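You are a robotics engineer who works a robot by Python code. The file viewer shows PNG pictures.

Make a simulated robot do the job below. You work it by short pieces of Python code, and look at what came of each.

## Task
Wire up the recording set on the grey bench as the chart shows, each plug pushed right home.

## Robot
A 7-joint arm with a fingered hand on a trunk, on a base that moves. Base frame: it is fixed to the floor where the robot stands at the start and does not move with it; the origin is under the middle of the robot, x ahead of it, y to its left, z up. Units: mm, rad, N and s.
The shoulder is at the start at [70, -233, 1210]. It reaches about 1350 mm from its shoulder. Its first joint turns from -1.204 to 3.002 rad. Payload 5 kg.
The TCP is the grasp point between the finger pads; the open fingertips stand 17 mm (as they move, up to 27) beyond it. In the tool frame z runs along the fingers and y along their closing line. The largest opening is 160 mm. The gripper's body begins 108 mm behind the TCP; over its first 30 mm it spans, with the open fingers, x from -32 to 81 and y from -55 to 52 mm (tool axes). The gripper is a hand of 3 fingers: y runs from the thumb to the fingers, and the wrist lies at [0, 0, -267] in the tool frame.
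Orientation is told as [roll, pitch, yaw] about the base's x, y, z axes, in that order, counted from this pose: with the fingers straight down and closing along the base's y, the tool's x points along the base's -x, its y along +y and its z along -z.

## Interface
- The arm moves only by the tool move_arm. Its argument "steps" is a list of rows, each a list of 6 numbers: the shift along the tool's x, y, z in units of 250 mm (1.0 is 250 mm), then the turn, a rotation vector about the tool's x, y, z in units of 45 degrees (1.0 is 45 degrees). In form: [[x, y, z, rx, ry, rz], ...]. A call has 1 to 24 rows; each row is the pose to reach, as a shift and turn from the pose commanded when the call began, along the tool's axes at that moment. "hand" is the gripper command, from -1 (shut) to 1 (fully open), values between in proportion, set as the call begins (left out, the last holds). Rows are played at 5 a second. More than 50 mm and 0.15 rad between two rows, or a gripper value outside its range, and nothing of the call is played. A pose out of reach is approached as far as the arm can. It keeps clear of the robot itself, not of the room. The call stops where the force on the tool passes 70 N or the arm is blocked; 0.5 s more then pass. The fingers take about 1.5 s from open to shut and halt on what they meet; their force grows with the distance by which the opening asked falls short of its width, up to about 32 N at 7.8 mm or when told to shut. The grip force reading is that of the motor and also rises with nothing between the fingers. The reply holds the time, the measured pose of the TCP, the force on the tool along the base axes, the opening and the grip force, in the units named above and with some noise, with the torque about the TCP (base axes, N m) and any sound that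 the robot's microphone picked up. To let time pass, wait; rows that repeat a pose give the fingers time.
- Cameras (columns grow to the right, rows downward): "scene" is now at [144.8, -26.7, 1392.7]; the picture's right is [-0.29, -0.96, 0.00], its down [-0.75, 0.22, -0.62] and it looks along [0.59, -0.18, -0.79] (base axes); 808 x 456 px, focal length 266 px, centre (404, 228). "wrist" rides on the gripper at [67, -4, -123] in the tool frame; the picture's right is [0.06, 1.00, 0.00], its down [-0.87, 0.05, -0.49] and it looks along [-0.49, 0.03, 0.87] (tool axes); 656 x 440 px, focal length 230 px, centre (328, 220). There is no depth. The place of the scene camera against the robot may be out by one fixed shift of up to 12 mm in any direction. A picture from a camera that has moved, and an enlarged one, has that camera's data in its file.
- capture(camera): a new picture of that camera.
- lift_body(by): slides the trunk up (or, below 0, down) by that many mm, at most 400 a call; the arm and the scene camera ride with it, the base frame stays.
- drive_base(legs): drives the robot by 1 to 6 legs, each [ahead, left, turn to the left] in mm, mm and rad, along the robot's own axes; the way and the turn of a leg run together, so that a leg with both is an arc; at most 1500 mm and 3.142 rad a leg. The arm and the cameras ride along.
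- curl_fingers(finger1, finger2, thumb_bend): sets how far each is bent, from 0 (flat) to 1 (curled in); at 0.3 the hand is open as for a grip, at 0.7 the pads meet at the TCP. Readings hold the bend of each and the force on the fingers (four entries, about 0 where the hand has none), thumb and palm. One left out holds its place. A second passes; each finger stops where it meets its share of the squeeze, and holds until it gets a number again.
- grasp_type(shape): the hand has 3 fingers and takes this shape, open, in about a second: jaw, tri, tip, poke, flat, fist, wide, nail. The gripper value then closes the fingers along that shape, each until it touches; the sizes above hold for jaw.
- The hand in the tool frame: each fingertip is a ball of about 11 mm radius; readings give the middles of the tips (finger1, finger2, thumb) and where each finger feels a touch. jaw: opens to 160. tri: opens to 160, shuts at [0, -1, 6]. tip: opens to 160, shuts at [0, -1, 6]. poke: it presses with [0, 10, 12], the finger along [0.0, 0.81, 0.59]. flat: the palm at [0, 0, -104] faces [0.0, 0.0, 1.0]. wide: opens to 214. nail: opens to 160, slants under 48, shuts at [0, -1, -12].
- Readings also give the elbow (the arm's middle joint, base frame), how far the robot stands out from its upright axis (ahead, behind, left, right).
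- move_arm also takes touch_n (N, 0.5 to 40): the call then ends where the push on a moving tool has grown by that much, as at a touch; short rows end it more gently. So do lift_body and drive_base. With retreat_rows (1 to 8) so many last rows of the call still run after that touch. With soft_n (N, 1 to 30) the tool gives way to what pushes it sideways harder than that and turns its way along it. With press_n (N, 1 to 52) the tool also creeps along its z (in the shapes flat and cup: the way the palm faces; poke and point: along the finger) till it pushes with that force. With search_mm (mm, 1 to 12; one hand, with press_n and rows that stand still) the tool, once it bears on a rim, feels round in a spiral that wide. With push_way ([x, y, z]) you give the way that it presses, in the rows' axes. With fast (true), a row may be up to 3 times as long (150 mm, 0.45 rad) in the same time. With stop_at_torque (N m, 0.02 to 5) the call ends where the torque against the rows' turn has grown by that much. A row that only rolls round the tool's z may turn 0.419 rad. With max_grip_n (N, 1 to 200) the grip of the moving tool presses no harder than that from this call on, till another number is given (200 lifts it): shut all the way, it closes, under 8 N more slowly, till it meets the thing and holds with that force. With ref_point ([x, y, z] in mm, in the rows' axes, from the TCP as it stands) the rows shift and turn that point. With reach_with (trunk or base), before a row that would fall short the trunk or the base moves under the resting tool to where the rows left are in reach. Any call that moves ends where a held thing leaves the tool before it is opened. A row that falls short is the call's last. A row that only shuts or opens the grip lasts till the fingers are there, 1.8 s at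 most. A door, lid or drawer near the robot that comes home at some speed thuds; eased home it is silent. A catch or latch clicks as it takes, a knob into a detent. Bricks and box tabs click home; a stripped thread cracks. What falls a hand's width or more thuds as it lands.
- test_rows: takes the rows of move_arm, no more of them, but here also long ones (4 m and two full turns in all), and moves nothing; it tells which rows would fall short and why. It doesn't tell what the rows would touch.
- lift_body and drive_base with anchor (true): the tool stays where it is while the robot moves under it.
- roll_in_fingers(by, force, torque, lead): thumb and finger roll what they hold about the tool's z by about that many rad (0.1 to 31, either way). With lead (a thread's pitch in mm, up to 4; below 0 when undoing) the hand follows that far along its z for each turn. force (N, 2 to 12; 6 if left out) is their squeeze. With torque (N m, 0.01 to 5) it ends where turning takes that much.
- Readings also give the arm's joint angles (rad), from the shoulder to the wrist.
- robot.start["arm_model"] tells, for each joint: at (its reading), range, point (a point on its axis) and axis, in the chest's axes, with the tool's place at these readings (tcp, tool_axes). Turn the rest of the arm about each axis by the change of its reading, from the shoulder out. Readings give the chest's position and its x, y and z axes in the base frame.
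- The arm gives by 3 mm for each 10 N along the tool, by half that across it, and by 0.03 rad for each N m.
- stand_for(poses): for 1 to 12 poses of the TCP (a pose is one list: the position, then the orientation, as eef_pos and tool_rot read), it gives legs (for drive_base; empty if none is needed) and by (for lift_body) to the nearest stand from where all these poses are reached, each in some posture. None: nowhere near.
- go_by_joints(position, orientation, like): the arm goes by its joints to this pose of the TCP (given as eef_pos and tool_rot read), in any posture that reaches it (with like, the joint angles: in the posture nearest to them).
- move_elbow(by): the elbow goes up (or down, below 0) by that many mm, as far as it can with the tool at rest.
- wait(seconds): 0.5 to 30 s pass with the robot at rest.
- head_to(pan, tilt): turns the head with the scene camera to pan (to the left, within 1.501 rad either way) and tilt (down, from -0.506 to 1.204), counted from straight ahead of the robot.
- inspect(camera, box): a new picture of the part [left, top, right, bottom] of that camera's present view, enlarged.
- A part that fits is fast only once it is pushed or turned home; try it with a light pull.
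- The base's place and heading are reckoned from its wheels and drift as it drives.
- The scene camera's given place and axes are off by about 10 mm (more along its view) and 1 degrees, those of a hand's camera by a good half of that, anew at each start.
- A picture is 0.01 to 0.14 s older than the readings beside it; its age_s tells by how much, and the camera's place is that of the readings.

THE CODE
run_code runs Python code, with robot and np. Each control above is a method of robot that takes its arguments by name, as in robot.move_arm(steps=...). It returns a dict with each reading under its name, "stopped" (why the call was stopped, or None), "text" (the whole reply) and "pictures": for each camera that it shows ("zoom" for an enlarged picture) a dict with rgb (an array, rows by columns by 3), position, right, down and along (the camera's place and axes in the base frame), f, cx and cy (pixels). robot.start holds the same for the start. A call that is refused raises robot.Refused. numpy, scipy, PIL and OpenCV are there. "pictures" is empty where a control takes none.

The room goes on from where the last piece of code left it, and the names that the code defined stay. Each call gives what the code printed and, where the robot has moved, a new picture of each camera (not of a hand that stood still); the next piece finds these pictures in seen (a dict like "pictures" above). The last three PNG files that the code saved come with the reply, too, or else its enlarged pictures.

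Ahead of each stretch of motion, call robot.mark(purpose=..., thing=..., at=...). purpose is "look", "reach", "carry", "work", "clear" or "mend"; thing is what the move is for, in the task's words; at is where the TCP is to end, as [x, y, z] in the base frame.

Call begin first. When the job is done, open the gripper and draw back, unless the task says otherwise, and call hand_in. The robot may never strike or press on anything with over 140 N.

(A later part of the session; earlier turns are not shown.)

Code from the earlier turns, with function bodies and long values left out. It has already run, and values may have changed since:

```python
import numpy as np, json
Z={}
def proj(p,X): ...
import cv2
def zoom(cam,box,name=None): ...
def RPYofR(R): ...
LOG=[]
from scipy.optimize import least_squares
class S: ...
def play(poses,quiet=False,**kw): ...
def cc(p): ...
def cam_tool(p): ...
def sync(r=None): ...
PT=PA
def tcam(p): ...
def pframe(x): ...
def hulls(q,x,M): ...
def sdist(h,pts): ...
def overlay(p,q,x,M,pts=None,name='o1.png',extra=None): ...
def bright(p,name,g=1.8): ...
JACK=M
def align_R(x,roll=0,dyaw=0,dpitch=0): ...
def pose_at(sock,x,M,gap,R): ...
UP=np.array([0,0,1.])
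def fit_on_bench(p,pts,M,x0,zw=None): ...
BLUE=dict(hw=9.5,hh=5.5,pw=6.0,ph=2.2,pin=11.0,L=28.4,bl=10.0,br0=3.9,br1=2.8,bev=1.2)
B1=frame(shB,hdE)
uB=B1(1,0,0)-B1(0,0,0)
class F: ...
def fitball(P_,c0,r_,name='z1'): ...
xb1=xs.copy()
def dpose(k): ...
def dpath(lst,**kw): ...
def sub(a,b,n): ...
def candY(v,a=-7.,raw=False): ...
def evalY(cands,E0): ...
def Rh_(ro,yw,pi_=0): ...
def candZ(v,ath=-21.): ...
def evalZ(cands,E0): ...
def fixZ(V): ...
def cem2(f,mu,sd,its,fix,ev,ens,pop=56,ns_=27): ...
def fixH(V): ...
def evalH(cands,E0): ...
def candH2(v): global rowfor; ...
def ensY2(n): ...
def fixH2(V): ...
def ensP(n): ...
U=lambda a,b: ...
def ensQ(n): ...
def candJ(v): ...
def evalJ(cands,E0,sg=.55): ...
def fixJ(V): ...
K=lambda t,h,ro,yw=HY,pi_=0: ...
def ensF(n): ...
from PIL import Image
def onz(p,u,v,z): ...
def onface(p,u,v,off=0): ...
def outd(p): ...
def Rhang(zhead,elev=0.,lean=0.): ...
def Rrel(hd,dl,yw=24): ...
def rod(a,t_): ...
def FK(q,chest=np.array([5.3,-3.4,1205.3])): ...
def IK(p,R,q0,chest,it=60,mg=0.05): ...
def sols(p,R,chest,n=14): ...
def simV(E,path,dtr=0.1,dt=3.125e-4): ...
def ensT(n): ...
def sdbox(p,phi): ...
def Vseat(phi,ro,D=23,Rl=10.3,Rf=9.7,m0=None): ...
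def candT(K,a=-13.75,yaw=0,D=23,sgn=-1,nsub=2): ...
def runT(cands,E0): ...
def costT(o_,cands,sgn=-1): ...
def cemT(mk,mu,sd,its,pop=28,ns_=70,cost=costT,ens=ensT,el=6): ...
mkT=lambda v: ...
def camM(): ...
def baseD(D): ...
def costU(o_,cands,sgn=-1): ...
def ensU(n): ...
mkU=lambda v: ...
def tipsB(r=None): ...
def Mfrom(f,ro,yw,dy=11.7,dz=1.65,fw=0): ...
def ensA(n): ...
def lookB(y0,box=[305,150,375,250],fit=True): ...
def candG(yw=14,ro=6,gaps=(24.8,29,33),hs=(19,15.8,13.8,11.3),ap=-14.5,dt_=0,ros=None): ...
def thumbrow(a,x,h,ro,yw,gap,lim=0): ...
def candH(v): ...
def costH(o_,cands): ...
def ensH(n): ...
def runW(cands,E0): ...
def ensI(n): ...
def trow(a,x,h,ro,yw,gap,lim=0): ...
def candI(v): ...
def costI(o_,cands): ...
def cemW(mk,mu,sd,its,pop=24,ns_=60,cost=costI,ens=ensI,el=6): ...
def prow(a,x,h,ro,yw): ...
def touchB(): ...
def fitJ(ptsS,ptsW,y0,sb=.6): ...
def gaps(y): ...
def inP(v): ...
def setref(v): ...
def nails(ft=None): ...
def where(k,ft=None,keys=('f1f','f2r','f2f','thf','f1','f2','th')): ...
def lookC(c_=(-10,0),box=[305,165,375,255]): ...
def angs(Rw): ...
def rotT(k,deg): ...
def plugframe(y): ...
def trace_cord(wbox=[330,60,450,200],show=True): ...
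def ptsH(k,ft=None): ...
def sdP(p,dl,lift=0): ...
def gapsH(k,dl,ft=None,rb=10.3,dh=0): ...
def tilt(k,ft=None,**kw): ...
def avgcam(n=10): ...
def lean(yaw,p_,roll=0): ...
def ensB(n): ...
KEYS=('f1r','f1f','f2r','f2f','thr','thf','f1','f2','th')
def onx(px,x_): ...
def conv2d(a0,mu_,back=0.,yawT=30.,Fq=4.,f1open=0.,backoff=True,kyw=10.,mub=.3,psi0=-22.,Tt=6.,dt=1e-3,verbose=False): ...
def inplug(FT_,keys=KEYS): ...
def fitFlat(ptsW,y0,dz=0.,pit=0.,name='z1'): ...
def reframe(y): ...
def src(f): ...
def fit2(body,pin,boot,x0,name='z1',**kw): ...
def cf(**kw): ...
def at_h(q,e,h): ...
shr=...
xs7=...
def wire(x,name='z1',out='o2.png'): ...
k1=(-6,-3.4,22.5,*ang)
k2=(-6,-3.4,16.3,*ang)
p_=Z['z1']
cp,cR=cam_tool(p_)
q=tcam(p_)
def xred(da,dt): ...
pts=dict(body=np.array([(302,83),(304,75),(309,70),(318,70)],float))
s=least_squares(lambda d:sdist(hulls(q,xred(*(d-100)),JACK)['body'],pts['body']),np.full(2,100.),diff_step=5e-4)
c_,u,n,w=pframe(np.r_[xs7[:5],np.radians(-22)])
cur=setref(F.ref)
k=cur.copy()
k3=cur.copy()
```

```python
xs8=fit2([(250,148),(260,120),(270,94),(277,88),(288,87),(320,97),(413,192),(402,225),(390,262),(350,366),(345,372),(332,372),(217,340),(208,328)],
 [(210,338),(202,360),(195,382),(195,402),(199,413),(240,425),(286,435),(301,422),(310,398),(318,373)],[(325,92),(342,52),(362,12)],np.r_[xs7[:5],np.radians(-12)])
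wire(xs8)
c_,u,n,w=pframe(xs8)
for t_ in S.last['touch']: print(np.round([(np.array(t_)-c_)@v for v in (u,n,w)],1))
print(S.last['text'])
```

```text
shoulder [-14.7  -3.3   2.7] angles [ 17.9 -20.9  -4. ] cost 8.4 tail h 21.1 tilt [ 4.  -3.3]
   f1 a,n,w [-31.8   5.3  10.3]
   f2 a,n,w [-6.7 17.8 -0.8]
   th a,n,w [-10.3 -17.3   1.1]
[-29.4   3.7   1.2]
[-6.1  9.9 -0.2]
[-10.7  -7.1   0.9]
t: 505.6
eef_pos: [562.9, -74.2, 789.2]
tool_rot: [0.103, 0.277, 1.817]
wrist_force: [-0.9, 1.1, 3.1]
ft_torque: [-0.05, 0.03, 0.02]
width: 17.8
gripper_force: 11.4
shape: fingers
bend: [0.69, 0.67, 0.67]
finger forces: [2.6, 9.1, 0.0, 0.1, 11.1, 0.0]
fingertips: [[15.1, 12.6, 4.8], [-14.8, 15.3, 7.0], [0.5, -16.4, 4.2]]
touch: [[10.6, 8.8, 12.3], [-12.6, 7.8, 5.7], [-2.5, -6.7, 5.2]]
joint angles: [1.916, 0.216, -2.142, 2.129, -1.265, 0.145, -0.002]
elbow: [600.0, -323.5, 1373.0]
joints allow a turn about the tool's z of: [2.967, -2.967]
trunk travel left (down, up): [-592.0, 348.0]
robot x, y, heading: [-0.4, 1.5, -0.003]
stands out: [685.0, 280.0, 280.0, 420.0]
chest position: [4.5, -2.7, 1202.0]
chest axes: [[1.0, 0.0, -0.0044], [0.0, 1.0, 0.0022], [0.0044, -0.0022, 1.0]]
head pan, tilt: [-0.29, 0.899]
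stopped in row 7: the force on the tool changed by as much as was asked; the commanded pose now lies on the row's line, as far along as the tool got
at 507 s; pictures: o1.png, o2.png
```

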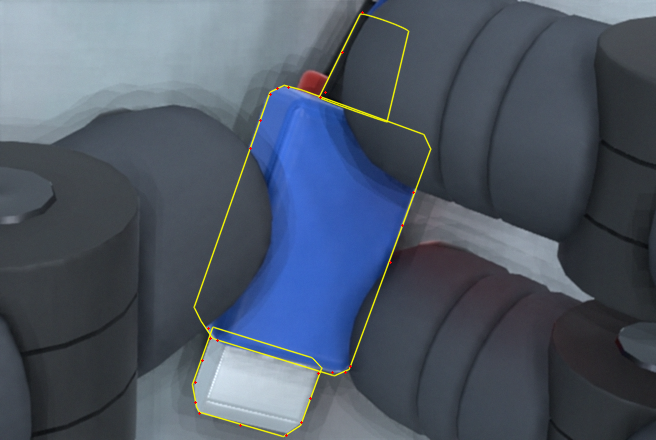

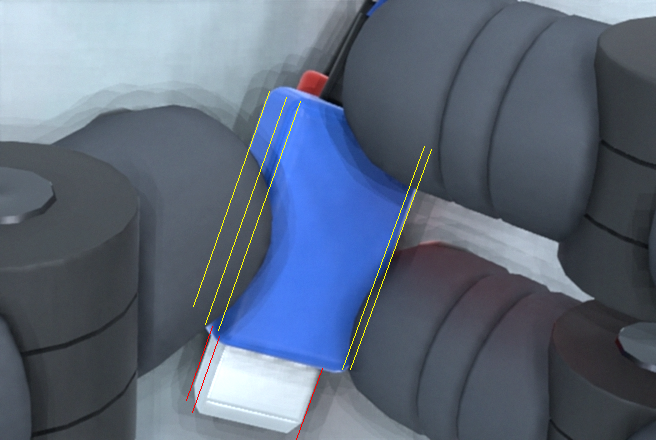

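```python
def big(name='z1',crop=(170,60,450,440),s=2.3,out='o3.png',g=1.0):
    im=Z[name]['rgb'][crop[1]:crop[3],crop[0]:crop[2]].astype(float);im=cv2.resize(im,None,fx=s,fy=s,interpolation=cv2.INTER_CUBIC)
    lo,hi=np.percentile(im,2),np.percentile(im,99.8);im=(np.clip((im-lo)/(hi-lo),0,1)**g*255).astype(np.uint8)
    for x in range(crop[0]//50*50+50,crop[2],50): cv2.line(im,(int((x-crop[0]+.5)*s),0),(int((x-crop[0]+.5)*s),12),(255,255,0),1);cv2.putText(im,str(x),(int((x-crop[0])*s)+4,22),0,.4,(255,255,0),1)
    for y in range(crop[1]//50*50+50,crop[3],50): cv2.line(im,(0,int((y-crop[1]+.5)*s)),(12,int((y-crop[1]+.5)*s)),(255,255,0),1);cv2.putText(im,str(y),(14,int((y-crop[1])*s)+4),0,.4,(255,255,0),1)
    Image.fromarray(im).save(out)
big()
```

```text
at 507 s; pictures: o3.png
```

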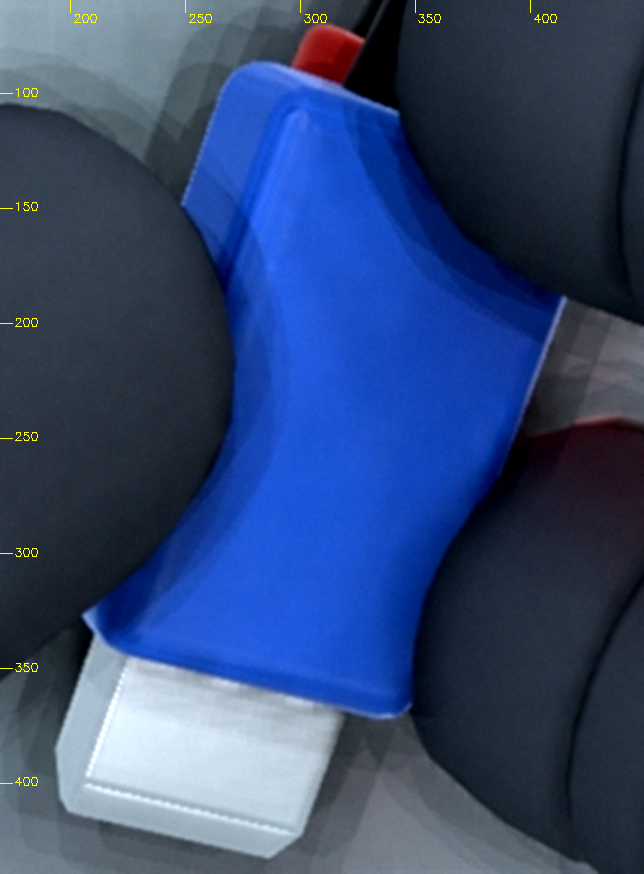

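```python
r=cf(finger1=0.63)
c_,u,n,w=pframe(xs8);cur=setref(c_-8.5*u);print(cur.round(1))
tgt=(cur[0],cur[1],cur[2]-.3,*lean(19.5,2.0));print(np.round(tgt,1),where(tgt,None,KEYS))
r=dpath(sub(cur,tgt,8),press_n=4.5,push_way=[float(v) for v in S.R.T@(-UP)])
lookC((-8,0),[312,172,368,250])
```

```text
[[14.7, 23.4, 5.2], [-15.2, 13.5, 6.2], [0.6, -17.1, 5.0]] [0.64, 0.68, 0.68] [0.0, 5.2, 0.0, 0.0, 5.8, 0.0] [None, [-11.8, 6.8, 6.7], [-3.4, -7.8, 6.1]] None [0.1, -0.3, 4.6]
[-7.2 -1.2 22.5  6.  19.9 18. ]
[-7.2 -1.2 22.2 -0.7 19.5 -2.1] f1r[-40.9  10.    9.6] f1f[-28.5  14.4  10.1] f2r[-9.4 10.7  9.7] f2f[ 3.  15.1 10.2] thr[-14.6 -23.3   9.8] thf[ -1.4 -18.6  10.2] f1[-35.9  14.4  21.7] f2[-4.4 15.  21.8] th[ -9.1 -19.1  22.8]
None [0.1, 3.5, 0.0, 0.0, 3.5, 0.0] [None, [-12.2, 3.2, 6.2], [-2.5, -12.0, 4.2]] tips [[15.0, 23.7, 5.9], [-15.0, 8.8, 5.9], [-0.3, -17.9, 5.5]] w 30.3 F [-0.4, 0.2, 2.5] meas-cmd [0. 0. 0.]
ref [-7.7 -2.  18.1] cmd [-7.2 -1.2 22.2] [-0.3 19.3 -2.1]
{'f1r': [-41.8, 9.6, 5.0], 'f1f': [-29.3, 14.0, 5.5], 'f2r': [-8.3, 4.7, 6.1], 'f2f': [4.2, 9.1, 6.6], 'thr': [-14.0, -24.4, 5.1], 'thf': [-0.8, -19.8, 5.6], 'f1': [-36.7, 13.9, 17.1], 'f2': [-3.5, 9.7, 18.2], 'th': [-8.5, -20.3, 18.2]}
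  touch f2 [-4.3  3.5 16.9]
  touch th [ -8.4 -14.1  18.7]
at 511 s; pictures: scene, wrist, z1.png, zs.png
```

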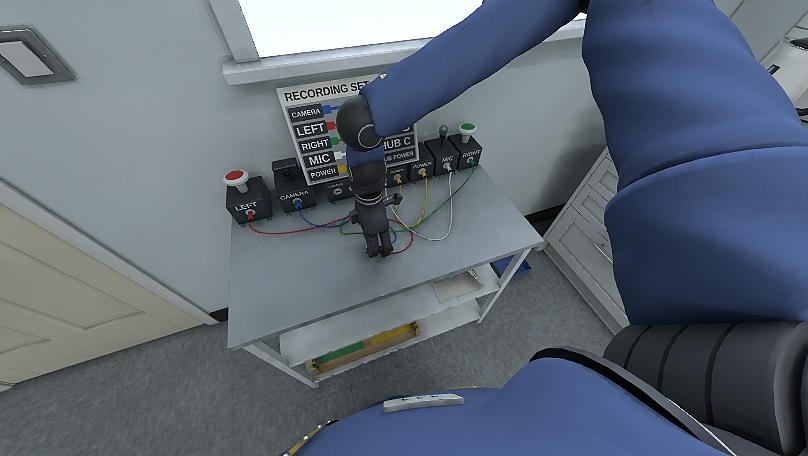

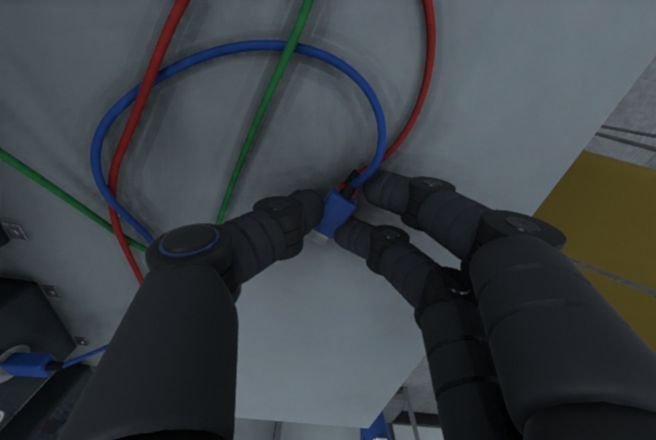

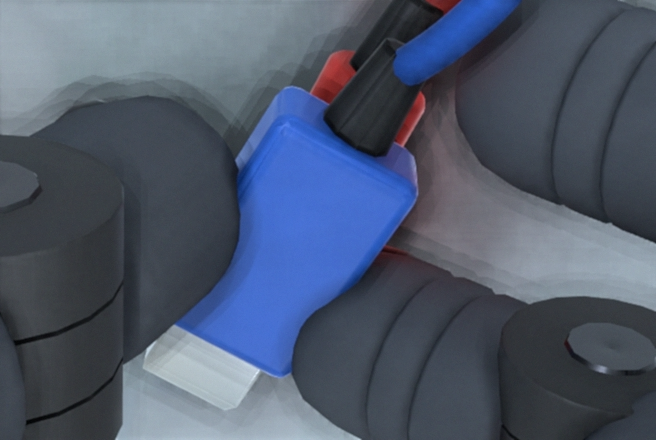

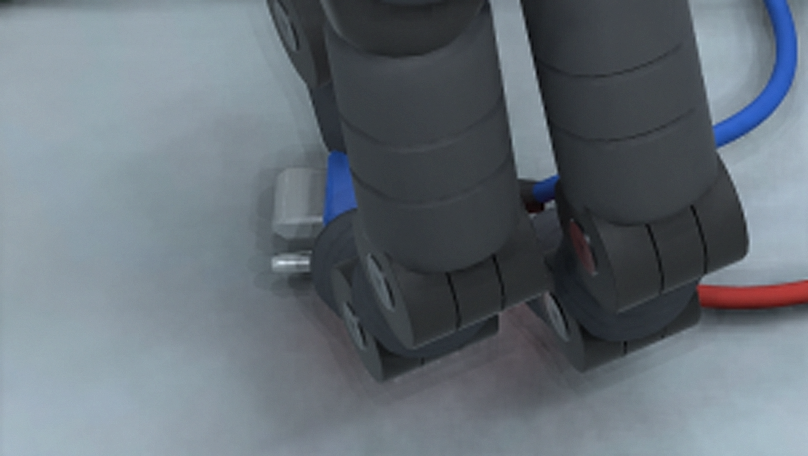

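```python
xs9=fit2([(237,158),(256,130),(278,95),(288,87),(300,88),(322,100),(402,146),(413,157),(418,180),(417,200),(398,227),(378,256),(290,374),(280,376),(266,371),(178,326)],
 [(172,327),(158,338),(148,347),(143,368),(185,389),(226,410),(236,406),(250,388),(260,372)],[(328,108),(355,74),(385,41),(395,39),(422,90),(405,122),(390,147),(378,156),(350,146),(327,127)],np.r_[-14,-8,8,np.radians(31),0,0])
wire(xs9);big(crop=(120,20,480,420),s=2.2)
c_,u,n,w=pframe(xs9)
for t_ in S.last['touch'][1:]: print(np.round([(np.array(t_)-c_)@v for v in (u,n,w)],1))
print(S.last['text'])
print(fitball([(293,368),(297,340),(312,314),(335,297),(300,395),(320,420)],(-15,9,6),10.3),fitball([(240,205),(236,165),(222,135),(195,110),(160,97),(234,255),(215,290)],(0,-17,4.5),11.2))
```

```text
shoulder [-14.7  -8.1   6.3] angles [27.   0.7  4. ] cost 22.0 tail h 17.4 tilt [1.1 4.6]
   f1 a,n,w [-40.9  14.8  -1.2]
   f2 a,n,w [-7.4 15.2 -0.8]
   th a,n,w [ -8.4 -15.2   1.7]
[-7.3  8.9 -0.6]
[-9.1 -8.8  2.6]
t: 511.0
eef_pos: [563.0, -75.9, 785.1]
tool_rot: [-0.004, -0.031, 1.778]
wrist_force: [-0.4, 0.2, 2.5]
ft_torque: [0.03, 0.0, 0.01]
width: 30.3
gripper_force: 3.0
shape: fingers
bend: [0.63, 0.71, 0.68]
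finger forces: [0.1, 3.5, 0.0, 0.0, 3.5, 0.0]
fingertips: [[15.0, 23.7, 5.9], [-15.0, 8.8, 5.9], [-0.3, -17.9, 5.5]]
touch: [-, [-12.2, 3.2, 6.2], [-2.5, -12.0, 4.2]]
joint angles: [1.88, 0.48, -2.101, 2.236, -1.075, -0.016, -0.099]
elbow: [565.9, -464.1, 1341.1]
joints allow a turn about the tool's z of: [3.142, -2.967]
trunk travel left (down, up): [-592.0, 348.0]
robot x, y, heading: [-0.4, 1.5, -0.003]
stands out: [648.0, 280.0, 280.0, 561.0]
chest position: [6.0, -3.5, 1201.6]
chest axes: [[1.0, 0.0001, -0.0043], [-0.0001, 1.0, 0.0032], [0.0043, -0.0032, 1.0]]
head pan, tilt: [-0.29, 0.899]
(array([-15. ,  10.3,   1.5]), np.float64(1.58)) (array([  0. , -17.5,   6.5]), np.float64(0.95))
at 511 s; pictures: o1.png, o2.png, o3.png
```

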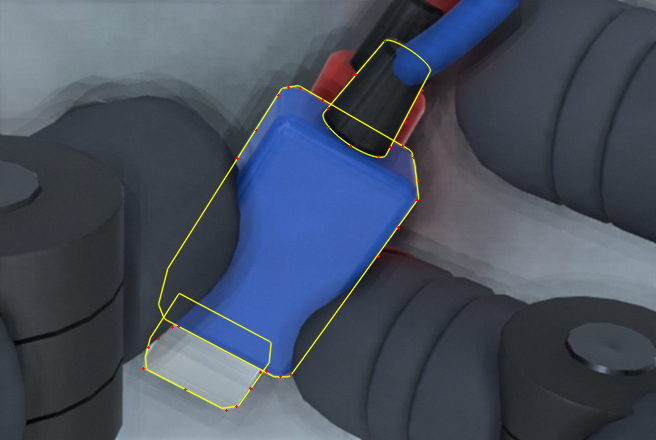

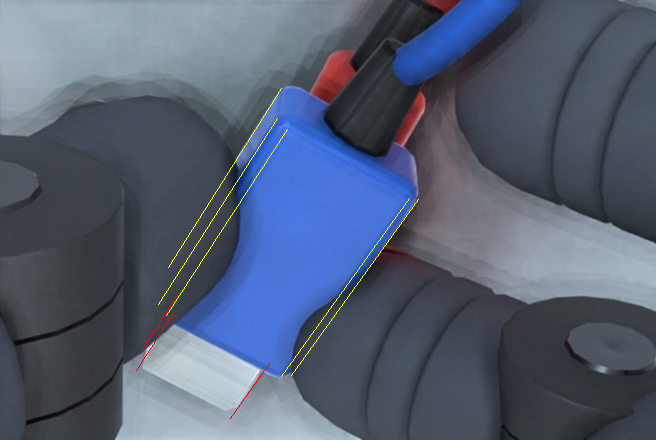

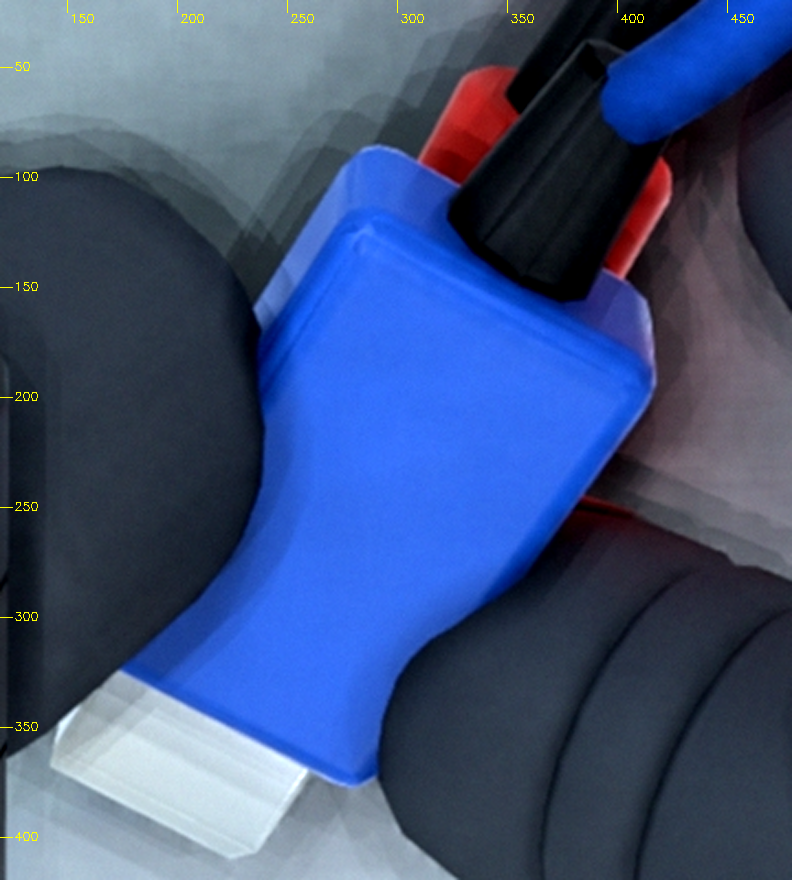

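```python
c_,u,n,w=pframe(xs9);cur=setref(c_-8*u);print(cur.round(1))
tgt=(cur[0]-1.8,cur[1],cur[2]-.6,*lean(9,2.0));print(np.round(tgt,1),where(tgt,None,KEYS))
r=dpath([tuple(cur)]+sub(cur,tgt,6)+[tgt]*3,hand=-1,max_grip_n=7)
print(r['shape'])
lookC((-8,0),[312,172,368,250])
```

```text
[-6.1 -5.3 17.7 -0.2 19.4 -1.9]
[-7.9 -5.3 17.1 -0.3  9.  -2. ] f1r[-40.3  15.7   4.4] f1f[-27.3  17.8   4.8] f2r[-8.3  5.   5.5] f2f[4.8 7.  6. ] thr[-19.1 -22.7   4.5] thf[ -5.3 -20.5   5. ] f1[-34.6  19.   16.5] f2[-2.6  9.  17.6] th[-13.  -19.7  17.6]
None [1.8, 5.2, 0.0, 0.0, 7.3, 0.0] [[17.0, 8.2, 6.8], [-13.3, 5.0, 6.3], [-1.9, -8.5, 5.0]] tips [[15.3, 18.0, 6.4], [-14.6, 11.1, 6.5], [-0.2, -15.7, 4.7]] w 7.6 F [0.2, 0.4, 1.7] meas-cmd [-0.7  1.   0.6]
jaw
ref [-7.4 -4.7 18.6] cmd [-7.9 -5.3 17.1] [-0.5  9.1 -2.6]
{'f1r': [-39.1, 10.6, 5.0], 'f1f': [-26.0, 12.7, 5.6], 'f2r': [-8.4, 8.4, 6.3], 'f2f': [4.6, 10.5, 6.9], 'thr': [-18.9, -20.0, 6.6], 'thf': [-5.1, -17.8, 7.3], 'f1': [-33.4, 13.9, 17.1], 'f2': [-2.9, 11.8, 18.4], 'th': [-12.9, -16.9, 19.8]}
  touch f1 [-33.6   4.   15.8]
  touch f2 [-3.2  5.6 17.7]
  touch th [-12.4  -9.5  18.6]
at 514 s; pictures: scene, wrist, z1.png, zs.png
```

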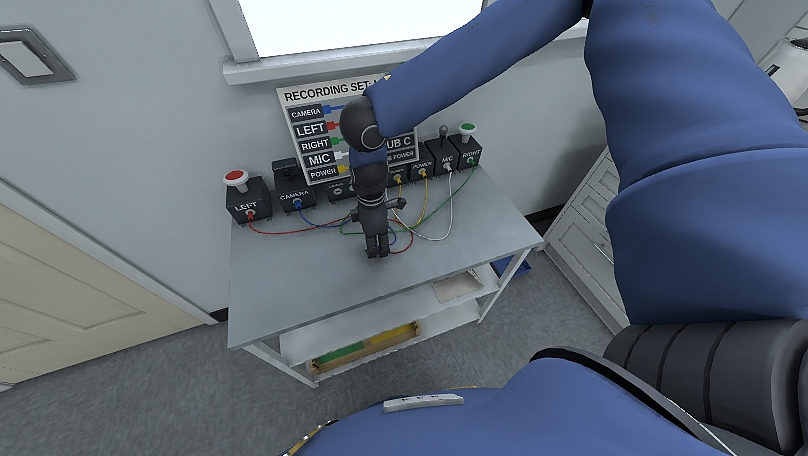

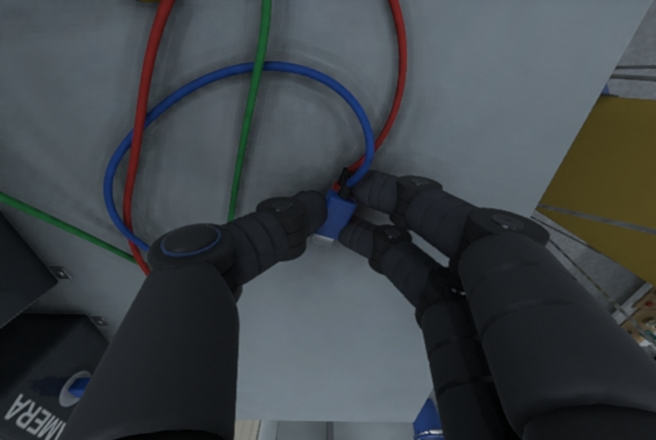

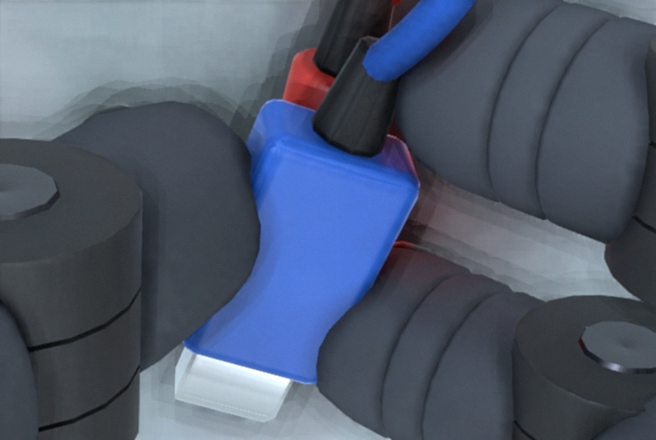

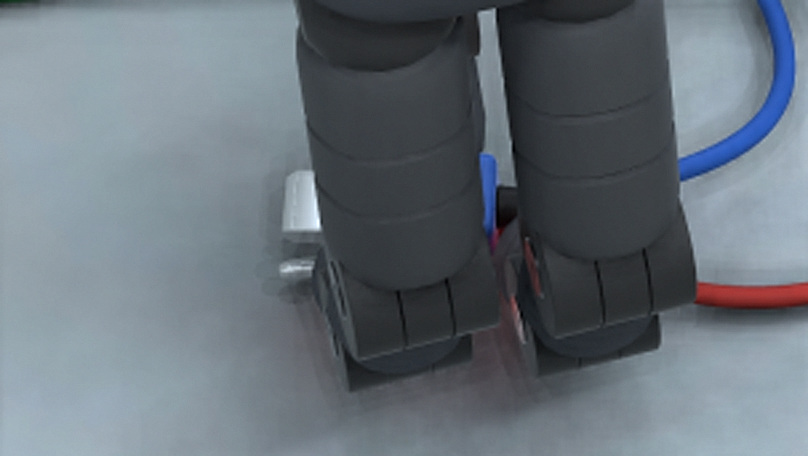

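```python
xsA=fit2([(248,140),(255,120),(263,104),(272,99),(286,100),(310,109),(395,137),(406,145),(414,168),(420,188),(417,201),(400,236),(378,280),(314,384),(300,382),(250,367),(197,352),(184,345)],
 [(183,352),(176,368),(176,398),(220,410),(266,420),(275,417),(285,396),(291,382)],[(314,118),(338,76),(360,41),(368,37),(395,92),(389,125),(380,152),(362,156),(335,147),(315,130)],np.r_[-16,-6,5,np.radians(19),0,0])
wire(xsA)
c_,u,n,w=pframe(xsA)
for t_ in S.last['touch']: print(np.round([(np.array(t_)-c_)@v for v in (u,n,w)],1))
print(xb1.round(2),np.degrees(xb1[3:]).round(1))
for i,r_ in enumerate(LOG):
    if r_['eef_pos'][0]>700 and 90<r_['eef_pos'][1]<135 and r_.get('shape')=='jaw': print(i,np.round(r_['eef_pos'],1),np.degrees(r_['tool_rot']).round(0),r_['wrist_force'],r_['finger forces'],r_['fingertips'],r_['touch'])
```

```text
shoulder [-15.9  -5.4   4.9] angles [18.4  1.2 -3.5] cost 11.9 tail h 19.6 tilt [ 1.4 -3.2]
   f1 a,n,w [-36.9  12.5  -1.5]
   f2 a,n,w [-6.4 15.3 -0.8]
   th a,n,w [-11.6 -14.7  -1. ]
[-35.4   2.7  -2.5]
[-5.7  9.1 -1. ]
[-12.3  -7.3  -0.8]
[-20.08  -2.03   4.2    0.09  -0.03  -0.02] [ 5.4 -1.6 -1.4]
145 [732.5 111.8 806.9] [1. 1. 9.] [0.1, -0.8, 0.1] [1.6, 2.5, 0.0, 0.0, 4.6, 0.0] [[14.1, 11.7, 6.5], [-15.7, 15.7, 6.1], [0.1, -15.6, 4.1]] [[15.6, 4.5, 6.8], [-15.0, 7.4, 6.5], [-1.1, -8.1, 4.8]]
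146 [748.6 111.2 809.3] [4. 4. 8.] [-1.6, -0.4, 0.7] [1.9, 3.4, 0.1, 0.1, 5.9, 0.0] [[14.1, 11.7, 6.5], [-15.7, 15.7, 6.1], [0.1, -15.6, 4.1]] [[12.2, 4.6, 8.4], [-15.1, 7.5, 6.2], [-1.5, -7.5, 4.9]]
147 [751.5 110.2 810.3] [4. 4. 8.] [-2.0, -1.4, 0.8] [4.6, 7.4, 0.0, 0.0, 13.7, 0.0] [[14.1, 11.7, 6.5], [-15.7, 15.7, 6.1], [0.0, -15.1, 4.0]] [[13.8, 5.3, 8.4], [-14.6, 8.8, 5.7], [-1.4, -8.5, 4.8]]
148 [753.1 108.9 809.7] [ 5.  4. 14.] [-12.1, -1.9, 1.7] [5.9, 7.7, 0.0, 0.0, 13.9, 0.0] [[14.1, 11.7, 6.5], [-15.7, 15.7, 6.1], [0.0, -15.1, 4.0]] [[12.8, 6.5, 7.2], [-15.2, 8.7, 6.2], [-0.9, -7.7, 5.2]]
149 [753.5 108.1 810.1] [ 4.  4. 14.] [-4.3, -2.3, 0.4] [4.9, 6.6, 0.0, 0.0, 14.5, 0.0] [[14.1, 11.7, 6.5], [-15.2, 14.4, 7.6], [0.0, -15.1, 4.0]] [[13.8, 5.3, 7.4], [-13.8, 7.6, 5.5], [-1.2, -7.5, 5.1]]
150 [748.1 111.9 809.6] [ 0. -0. 14.] [0.5, -1.1, 0.0] [0.1, 0.0, 0.0, 0.1, 1.0, 0.0] [[14.9, 18.0, 5.7], [-15.5, 17.7, 6.8], [0.5, -20.3, 4.8]] [None, None, [-1.7, -9.3, 5.4]]
151 [745.5 110.3 807.9] [ 0. -0. 14.] [-0.1, -0.2, -0.3] [0.0, 0.0, 0.0, 0.0, 0.2, 0.0] [[14.9, 18.0, 5.7], [-15.5, 17.7, 6.8], [-0.7, -18.7, 3.6]] [None, None, [-2.2, -8.4, 5.1]]
152 [750.3 110.5 806.4] [ 0.  0. 14.] [-4.3, -0.2, 0.8] [9.4, 11.2, 0.0, 0.0, 21.6, 0.1] [[15.3, 11.1, 5.7], [-15.1, 14.4, 6.4], [0.5, -17.0, 3.4]] [[11.6, 4.2, 6.8], [-14.1, 6.8, 4.6], [-0.4, -9.0, 4.8]]
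Traceback (most recent call last):
  File "code498", line 8, in <module>
    if r_['eef_pos'][0]>700 and 90<r_['eef_pos'][1]<135 and r_.get('shape')=='jaw': print(i,np.round(r_['eef_pos'],1),np.degrees(r_['tool_rot']).round(0),r_['wrist_force'],r_['finger forces'],r_['fingertips'],r_['touch'])
                                                                                                                                                                                                                 ~~^^^^^^^^^
KeyError: 'touch'
at 514 s; pictures: o1.png, o2.png
```

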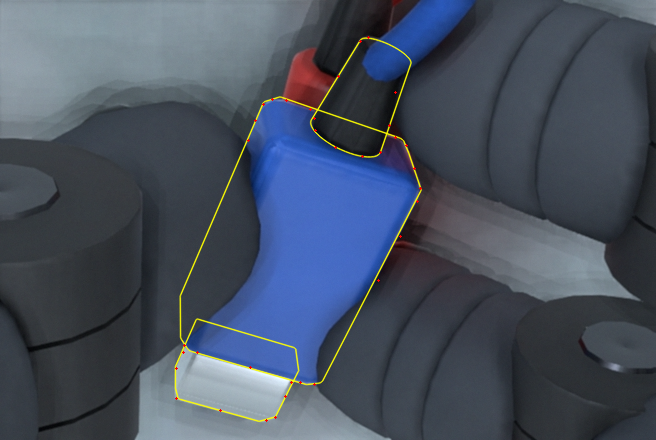

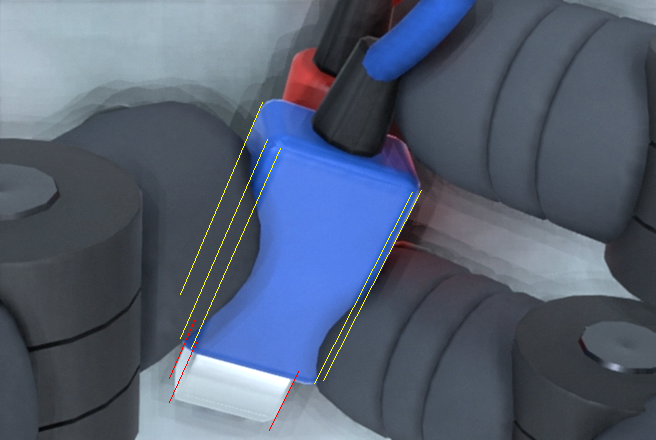

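```python
print(S.last['bend'])
r=cf(finger1=0.70,finger2=0.69)
sync();zoom('wrist',[312,172,368,250],'z1');bright(Z['z1'],'z1.png',1.8)
```

```text
[0.66, 0.69, 0.68]
[[15.0, 18.3, 7.8], [-15.0, 17.0, 6.3], [-0.4, -12.4, 4.6]] [0.66, 0.67, 0.69] [1.6, 2.0, 0.0, 0.0, 3.5, 0.0] [[14.7, 9.5, 7.1], [-13.6, 10.6, 5.5], [-1.1, -5.1, 5.1]] None [-0.5, 0.2, 0.6]
at 519 s; pictures: scene, wrist, z1.png
```

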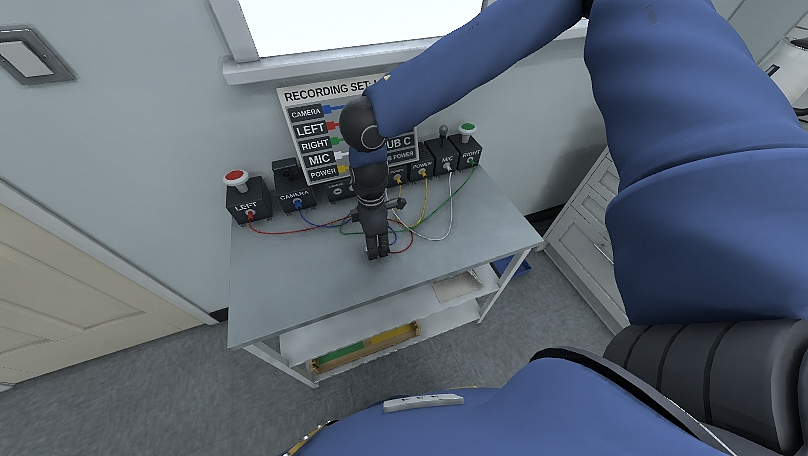

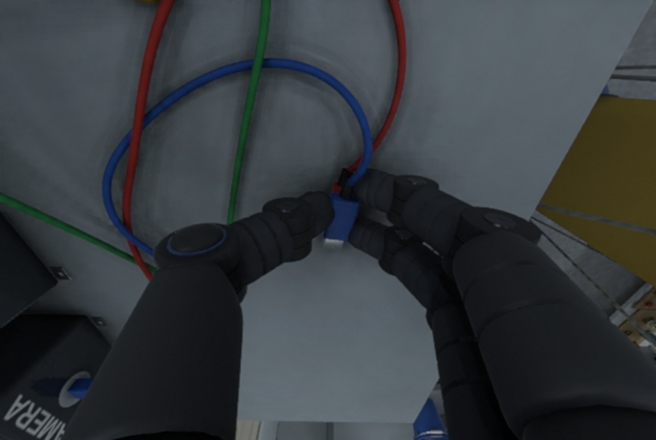

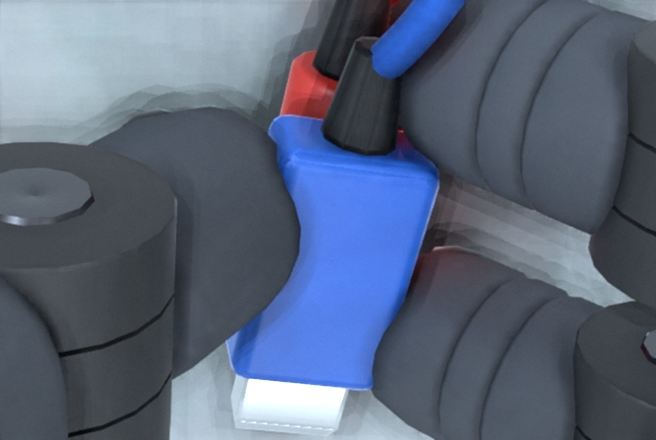

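```python
xsB=fit2([(269,130),(274,119),(284,114),(322,119),(404,137),(428,158),(439,174),(437,192),(424,235),(412,272),(372,388),(350,389),(300,384),(240,376),(231,366),(227,343)],
 [(235,380),(232,402),(234,424),(238,429),(285,433),(328,435),(338,430),(345,405),(347,392)],[(323,127),(338,84),(355,43),(364,37),(399,100),(396,130),(392,151),(370,155),(345,151),(326,140)],np.r_[-17.5,-1,5,np.radians(9),0,0])
wire(xsB)
c_,u,n,w=pframe(xsB)
for t_ in S.last['touch']: print(np.round([(np.array(t_)-c_)@v for v in (u,n,w)],1))
p_=Z['z1'];cp,cR=cam_tool(p_)
shr2,urw,xr=fit_on_bench(p_,dict(body=np.array([(281,112),(285,90),(291,63),(297,55),(306,51)],float),boot=np.array([(315,55),(320,30),(326,3)],float)),JACK,np.r_[cR.T@(shr-cp),np.radians(9),0])
cr_,ur_,nr_,_=pframe(xr);print('blue pinch rel red axis: a,t',((c_-12*u-cr_)@ur_).round(1),((c_-12*u-cr_)@nr_).round(1))
```

```text
shoulder [-17.7   0.3   4.4] angles [ 8.9 -2.3 -7. ] cost 10.1 tail h 18.3 tilt [ 4.8 -7.1]
   f1 a,n,w [-35.2  12.9  -0.5]
   f2 a,n,w [-5.3 16.2  0.3]
   th a,n,w [-15.1 -15.2  -1.5]
[-33.5   4.2  -0.9]
[-5.7  9.6  0.3]
[-15.6  -7.8  -1.1]
shoulder [558.9 -60.8 766. ] hdg 86.1 cost 3.0 tool [-15.4   1.   18. ] [5.5 2.6]
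blue pinch rel red axis: a,t -10.2 0.2
at 519 s; pictures: o2.png, o1.png
```

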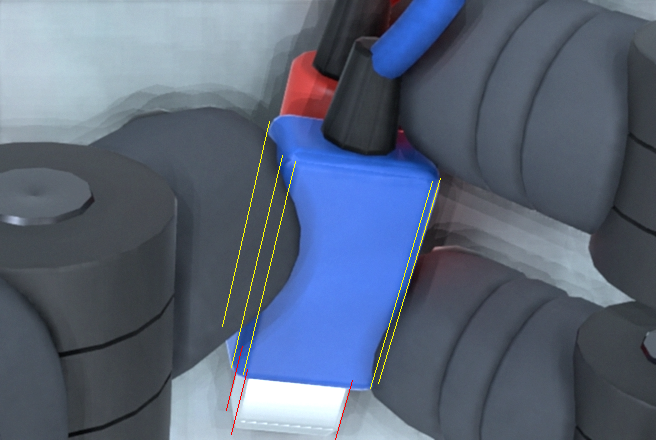

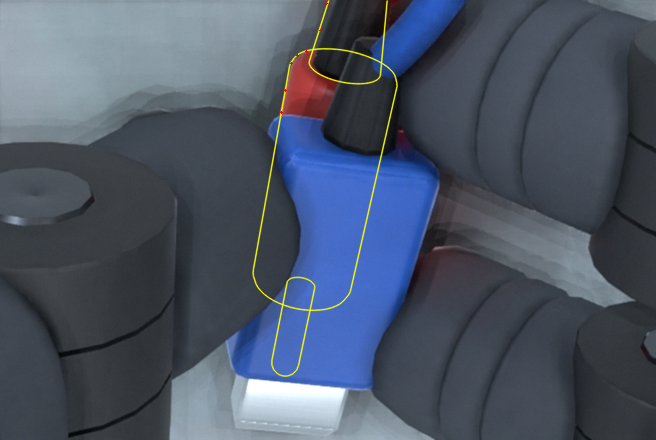

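```python
r=cf(finger1=0.70,finger2=0.675)
sync();zoom('wrist',[312,172,368,250],'z1');bright(Z['z1'],'z1.png',1.8)
```

```text
[[15.1, 15.7, 8.0], [-15.7, 16.5, 6.8], [0.1, -13.3, 3.8]] [0.67, 0.67, 0.69] [2.2, 2.7, 0.1, 0.1, 4.9, 0.0] [[14.2, 9.1, 5.7], [-13.6, 9.3, 5.7], [-0.8, -5.5, 4.9]] None [0.4, 0.3, 0.8]
at 521 s; pictures: scene, wrist, z1.png
```

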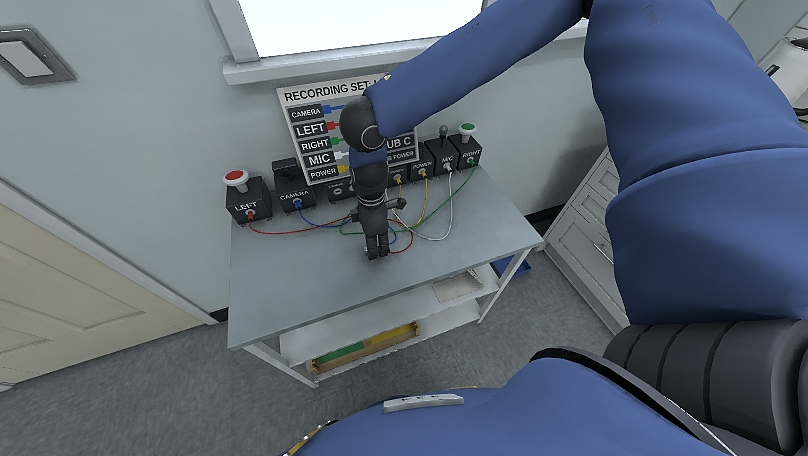

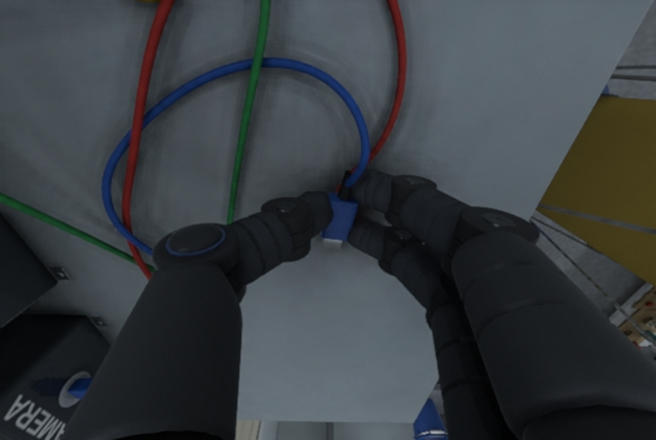

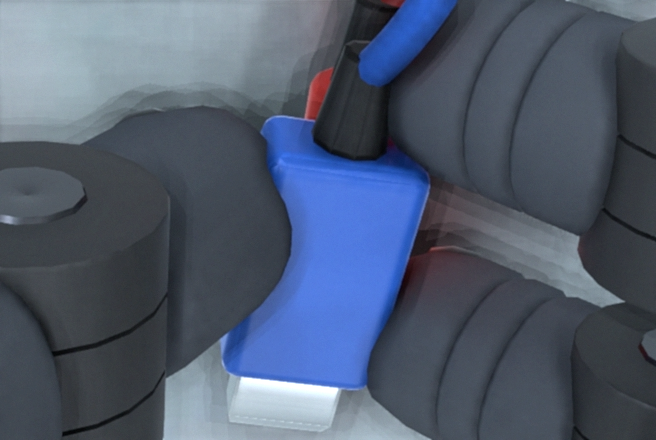

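```python
xsC=fit2([(261,131),(266,121),(276,116),(312,120),(396,140),(419,160),(429,176),(428,194),(415,238),(402,276),(366,387),(355,390),(300,383),(236,375),(225,367),(222,343)],
 [(231,379),(228,400),(229,419),(233,423),(280,427),(322,431),(332,426),(338,405),(341,392)],[(314,130),(329,86),(345,46),(354,40),(389,100),(388,130),(386,153),(362,159),(338,154),(317,143)],xsB)
p_=Z['z1'];cp,cR=cam_tool(p_);c_,u,n,w=pframe(xsC)
shr2,urw,xr=fit_on_bench(p_,dict(body=np.array([(305,114),(308,95),(312,80),(319,72),(330,68)],float),boot=np.array([(345,38),(350,20),(355,3)],float)),JACK,np.r_[xr[0]-2,xr[1]+2,xr[2],np.radians(9),0])
cr_,ur_,nr_,_=pframe(xr);print('blue pinch rel red axis: a,t',((c_-12*u-cr_)@ur_).round(1),((c_-12*u-cr_)@nr_).round(1))
sc=cc(robot.capture(camera='scene')['pictures']['scene']);c=proj(sc,np.array([558,-70,772.]));zoom('scene',[c[0]-14,c[1]-9,c[0]+14,c[1]+7],'zs');bright(Z['zs'],'zs.png',1.3)
```

```text
shoulder [-18.1  -0.3   5.5] angles [ 8.3  0.1 -4.7] cost 13.3 tail h 18.1 tilt [ 2.5 -4.8]
   f1 a,n,w [-35.1  11.2  -1.7]
   f2 a,n,w [-4.8 16.3 -0. ]
   th a,n,w [-16.1 -15.6   0.4]
shoulder [556.5 -58.9 766. ] hdg 86.0 cost 0.5 tool [-17.3   3.4  17.9] [5.6 2.6]
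blue pinch rel red axis: a,t -11.4 -3.0
at 521 s; pictures: o1.png, zs.png
```

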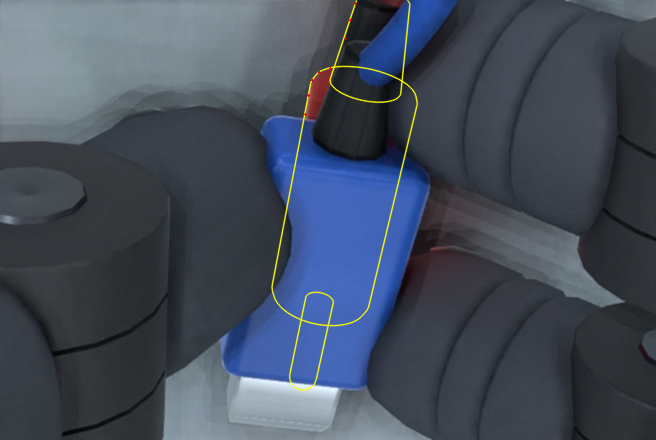

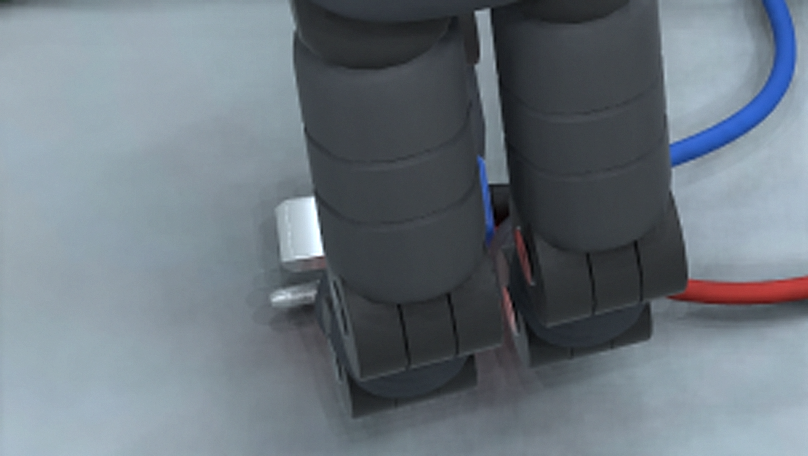

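```python
c_,u,n,w=pframe(xsC);cur=setref(c_-14*u);print(cur.round(1))
k1=cur.copy();k1[1]+=1.4;k1[0]+=.5
tgt=(cur[0]-6,k1[1],cur[2]-3.0,*lean(9.1,6.5));print(np.round(tgt,1),where(tgt,None,KEYS))
r=dpath([tuple(k1)]+sub(k1,tgt,8),touch_n=10)
lookC((-8,0),[312,172,368,250])
```

```text
[-11.7   1.   18.7  -0.3   9.   -2. ]
[-17.7   2.4  15.7  -1.    9.   -6.6] f1r[-43.4   9.8  -1.7] f1f[-30.4  11.8  -0.2] f2r[-13.4  15.4   2.9] f2f[-0.5 17.5  4.4] thr[-24.9 -16.1   3.6] thf[-11.2 -13.8   5.2] f1[-38.6  13.1  10.8] f2[-8.6 18.7 15.4] th[-19.8 -13.2  17.2]
None [3.2, 3.0, 0.0, 0.0, 5.5, 0.0] [[12.9, 9.3, 6.2], [-14.3, 9.5, 5.7], [-0.3, -6.5, 3.8]] tips [[15.4, 15.9, 6.6], [-15.7, 16.5, 6.8], [0.1, -13.3, 3.8]] w 17.8 F [0.9, 1.0, 4.1] meas-cmd [-1.1  0.4  2. ]
ref [-18.3   0.7  17.3] cmd [-17.7   2.4  15.7] [-1.5  8.9 -6.9]
{'f1r': [-44.3, 8.2, 1.0], 'f1f': [-31.3, 10.3, 2.6], 'f2r': [-13.8, 13.7, 4.4], 'f2f': [-0.9, 15.8, 6.0], 'thr': [-25.4, -17.8, 5.3], 'thf': [-11.7, -15.6, 6.9], 'f1': [-39.6, 11.6, 13.6], 'f2': [-9.1, 17.1, 17.0], 'th': [-20.4, -14.8, 18.9]}
  touch f1 [-36.1   5.5  13.5]
  touch f2 [-9.6 10.  17.2]
  touch th [-21.   -8.   17.9]
at 524 s; pictures: scene, wrist, z1.png, zs.png
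```

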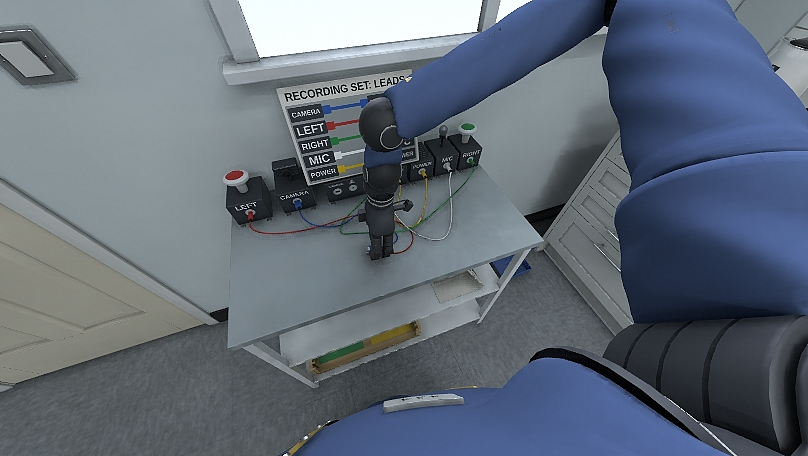

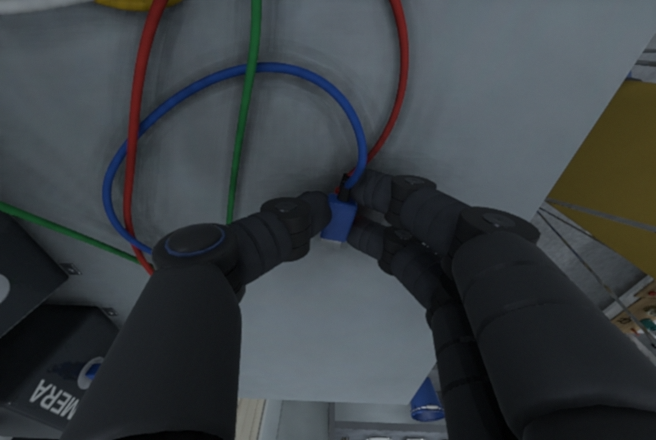

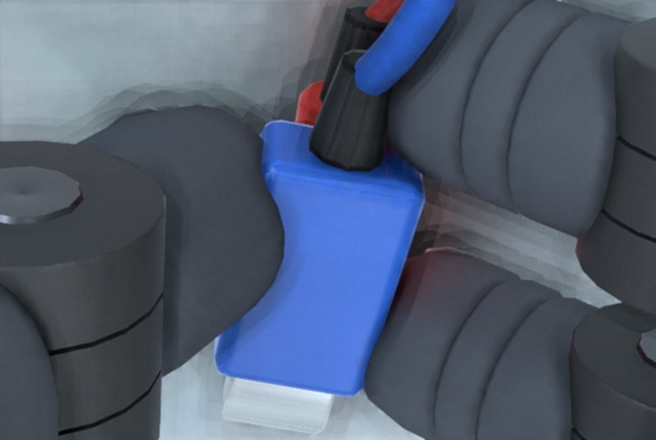

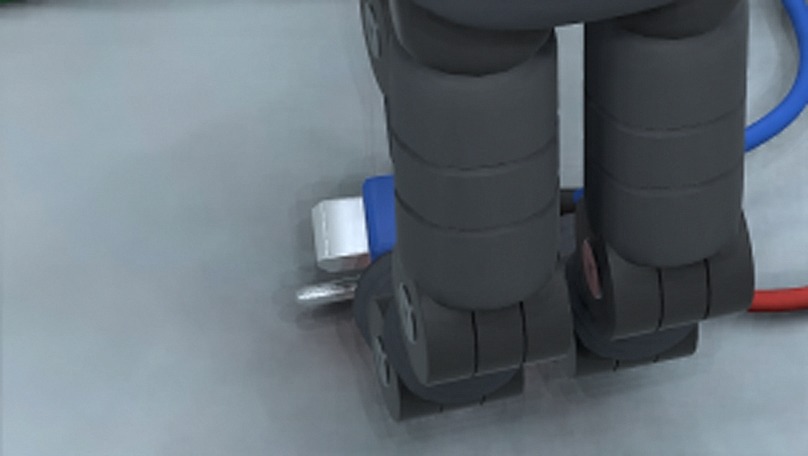

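```python
xsD=fit2([(260,136),(265,126),(275,120),(310,125),(392,152),(414,168),(423,182),(422,204),(410,244),(398,282),(362,392),(350,396),(295,388),(230,378),(219,371),(215,345)],
 [(226,381),(223,400),(223,418),(227,425),(270,430),(314,435),(324,430),(330,410),(333,398)],[(311,140),(326,96),(342,56),(352,50),(387,105),(386,135),(384,162),(362,171),(335,166),(313,153)],xsC)
wire(xsD)
c_,u,n,w=pframe(xsD)
for t_ in S.last['touch']: print(np.round([(np.array(t_)-c_)@v for v in (u,n,w)],1))
```

```text
shoulder [-18.5  -0.9   5.3] angles [ 8.8  2.5 -1.2] cost 18.8 tail h 17.1 tilt [ 4.3 -1.7]
   f1 a,n,w [-36.   11.5  -2.6]
   f2 a,n,w [-5.3 16.8 -1.4]
   th a,n,w [-16.5 -15.1   0.5]
[-32.5   5.3  -2.2]
[-5.7  9.7 -0.5]
[-17.1  -8.3   0.6]
at 524 s; pictures: o1.png, o2.png
```

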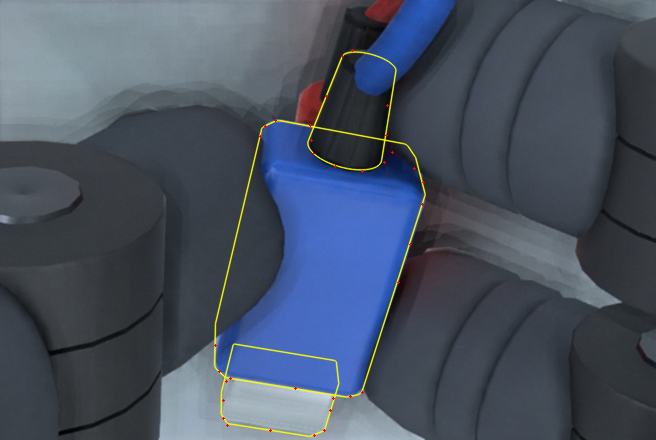

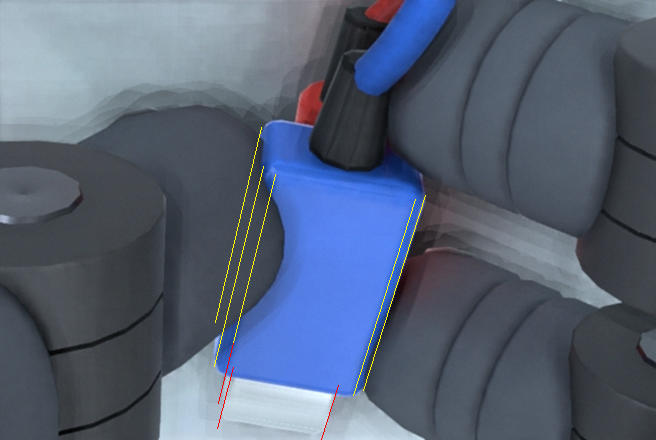

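```python
Rin=align_R(xsD);print(np.degrees(RPYofR(Rin)).round(1));pin_,_=pose_at(PT['hubCAM'],xsD,BLUE,14,Rin);print(pin_.round(1))
robot.mark(purpose='carry',thing='blue lead plug',at=[float(v) for v in pin_])
P0,Rp=S.p.copy(),S.R.copy()
r=play([(P0+UP*d,Rp) for d in (.8,1.5,2,2.5,4.5,8,12)],hand=-1,max_grip_n=9)
sync();zoom('wrist',[312,172,368,250],'z1');bright(Z['z1'],'z1.png',1.8)
```

```text
[ 0.8 -2.7 12.3]
[742.9 -15.9 807.4]
stopped: None
t=525.8; eef_pos=[558.6, -81.5, 792.1]; tool_rot=[-0.026, -0.114, 1.601]; wrist_force=[0.0, 0.0, -0.1]; ft_torque=[0.01, 0.0, -0.01]; width=5.7; gripper_force=6.3; finger forces=[3.4, 2.9, 0.0, 0.1, 6.1, 0.1]; fingertips=[[14.8, 15.0, 7.0], [-15.5, 15.4, 6.4], [0.1, -14.3, 4.3]]; joint angles=[1.873, 0.567, -2.086, 2.279, -1.035, -0.058, 0.038]; elbow=[545.1, -506.4, 1329.4]
cmd [559.1 -83.2 793.1] [-1.03 -6.42 91.66] meas-cmd [-0.5  1.7 -1. ] [ 0.13 -0.45  0.02]
EXTRA ['touch: [[12.3, 8.4, 5.9], [-14.0, 7.9, 7.4], [-0.9, -7.1, 5.0]]', "joints allow a turn about the tool's z of: [2.967, -2.967]"]
at 526 s; pictures: scene, wrist, z1.png
```

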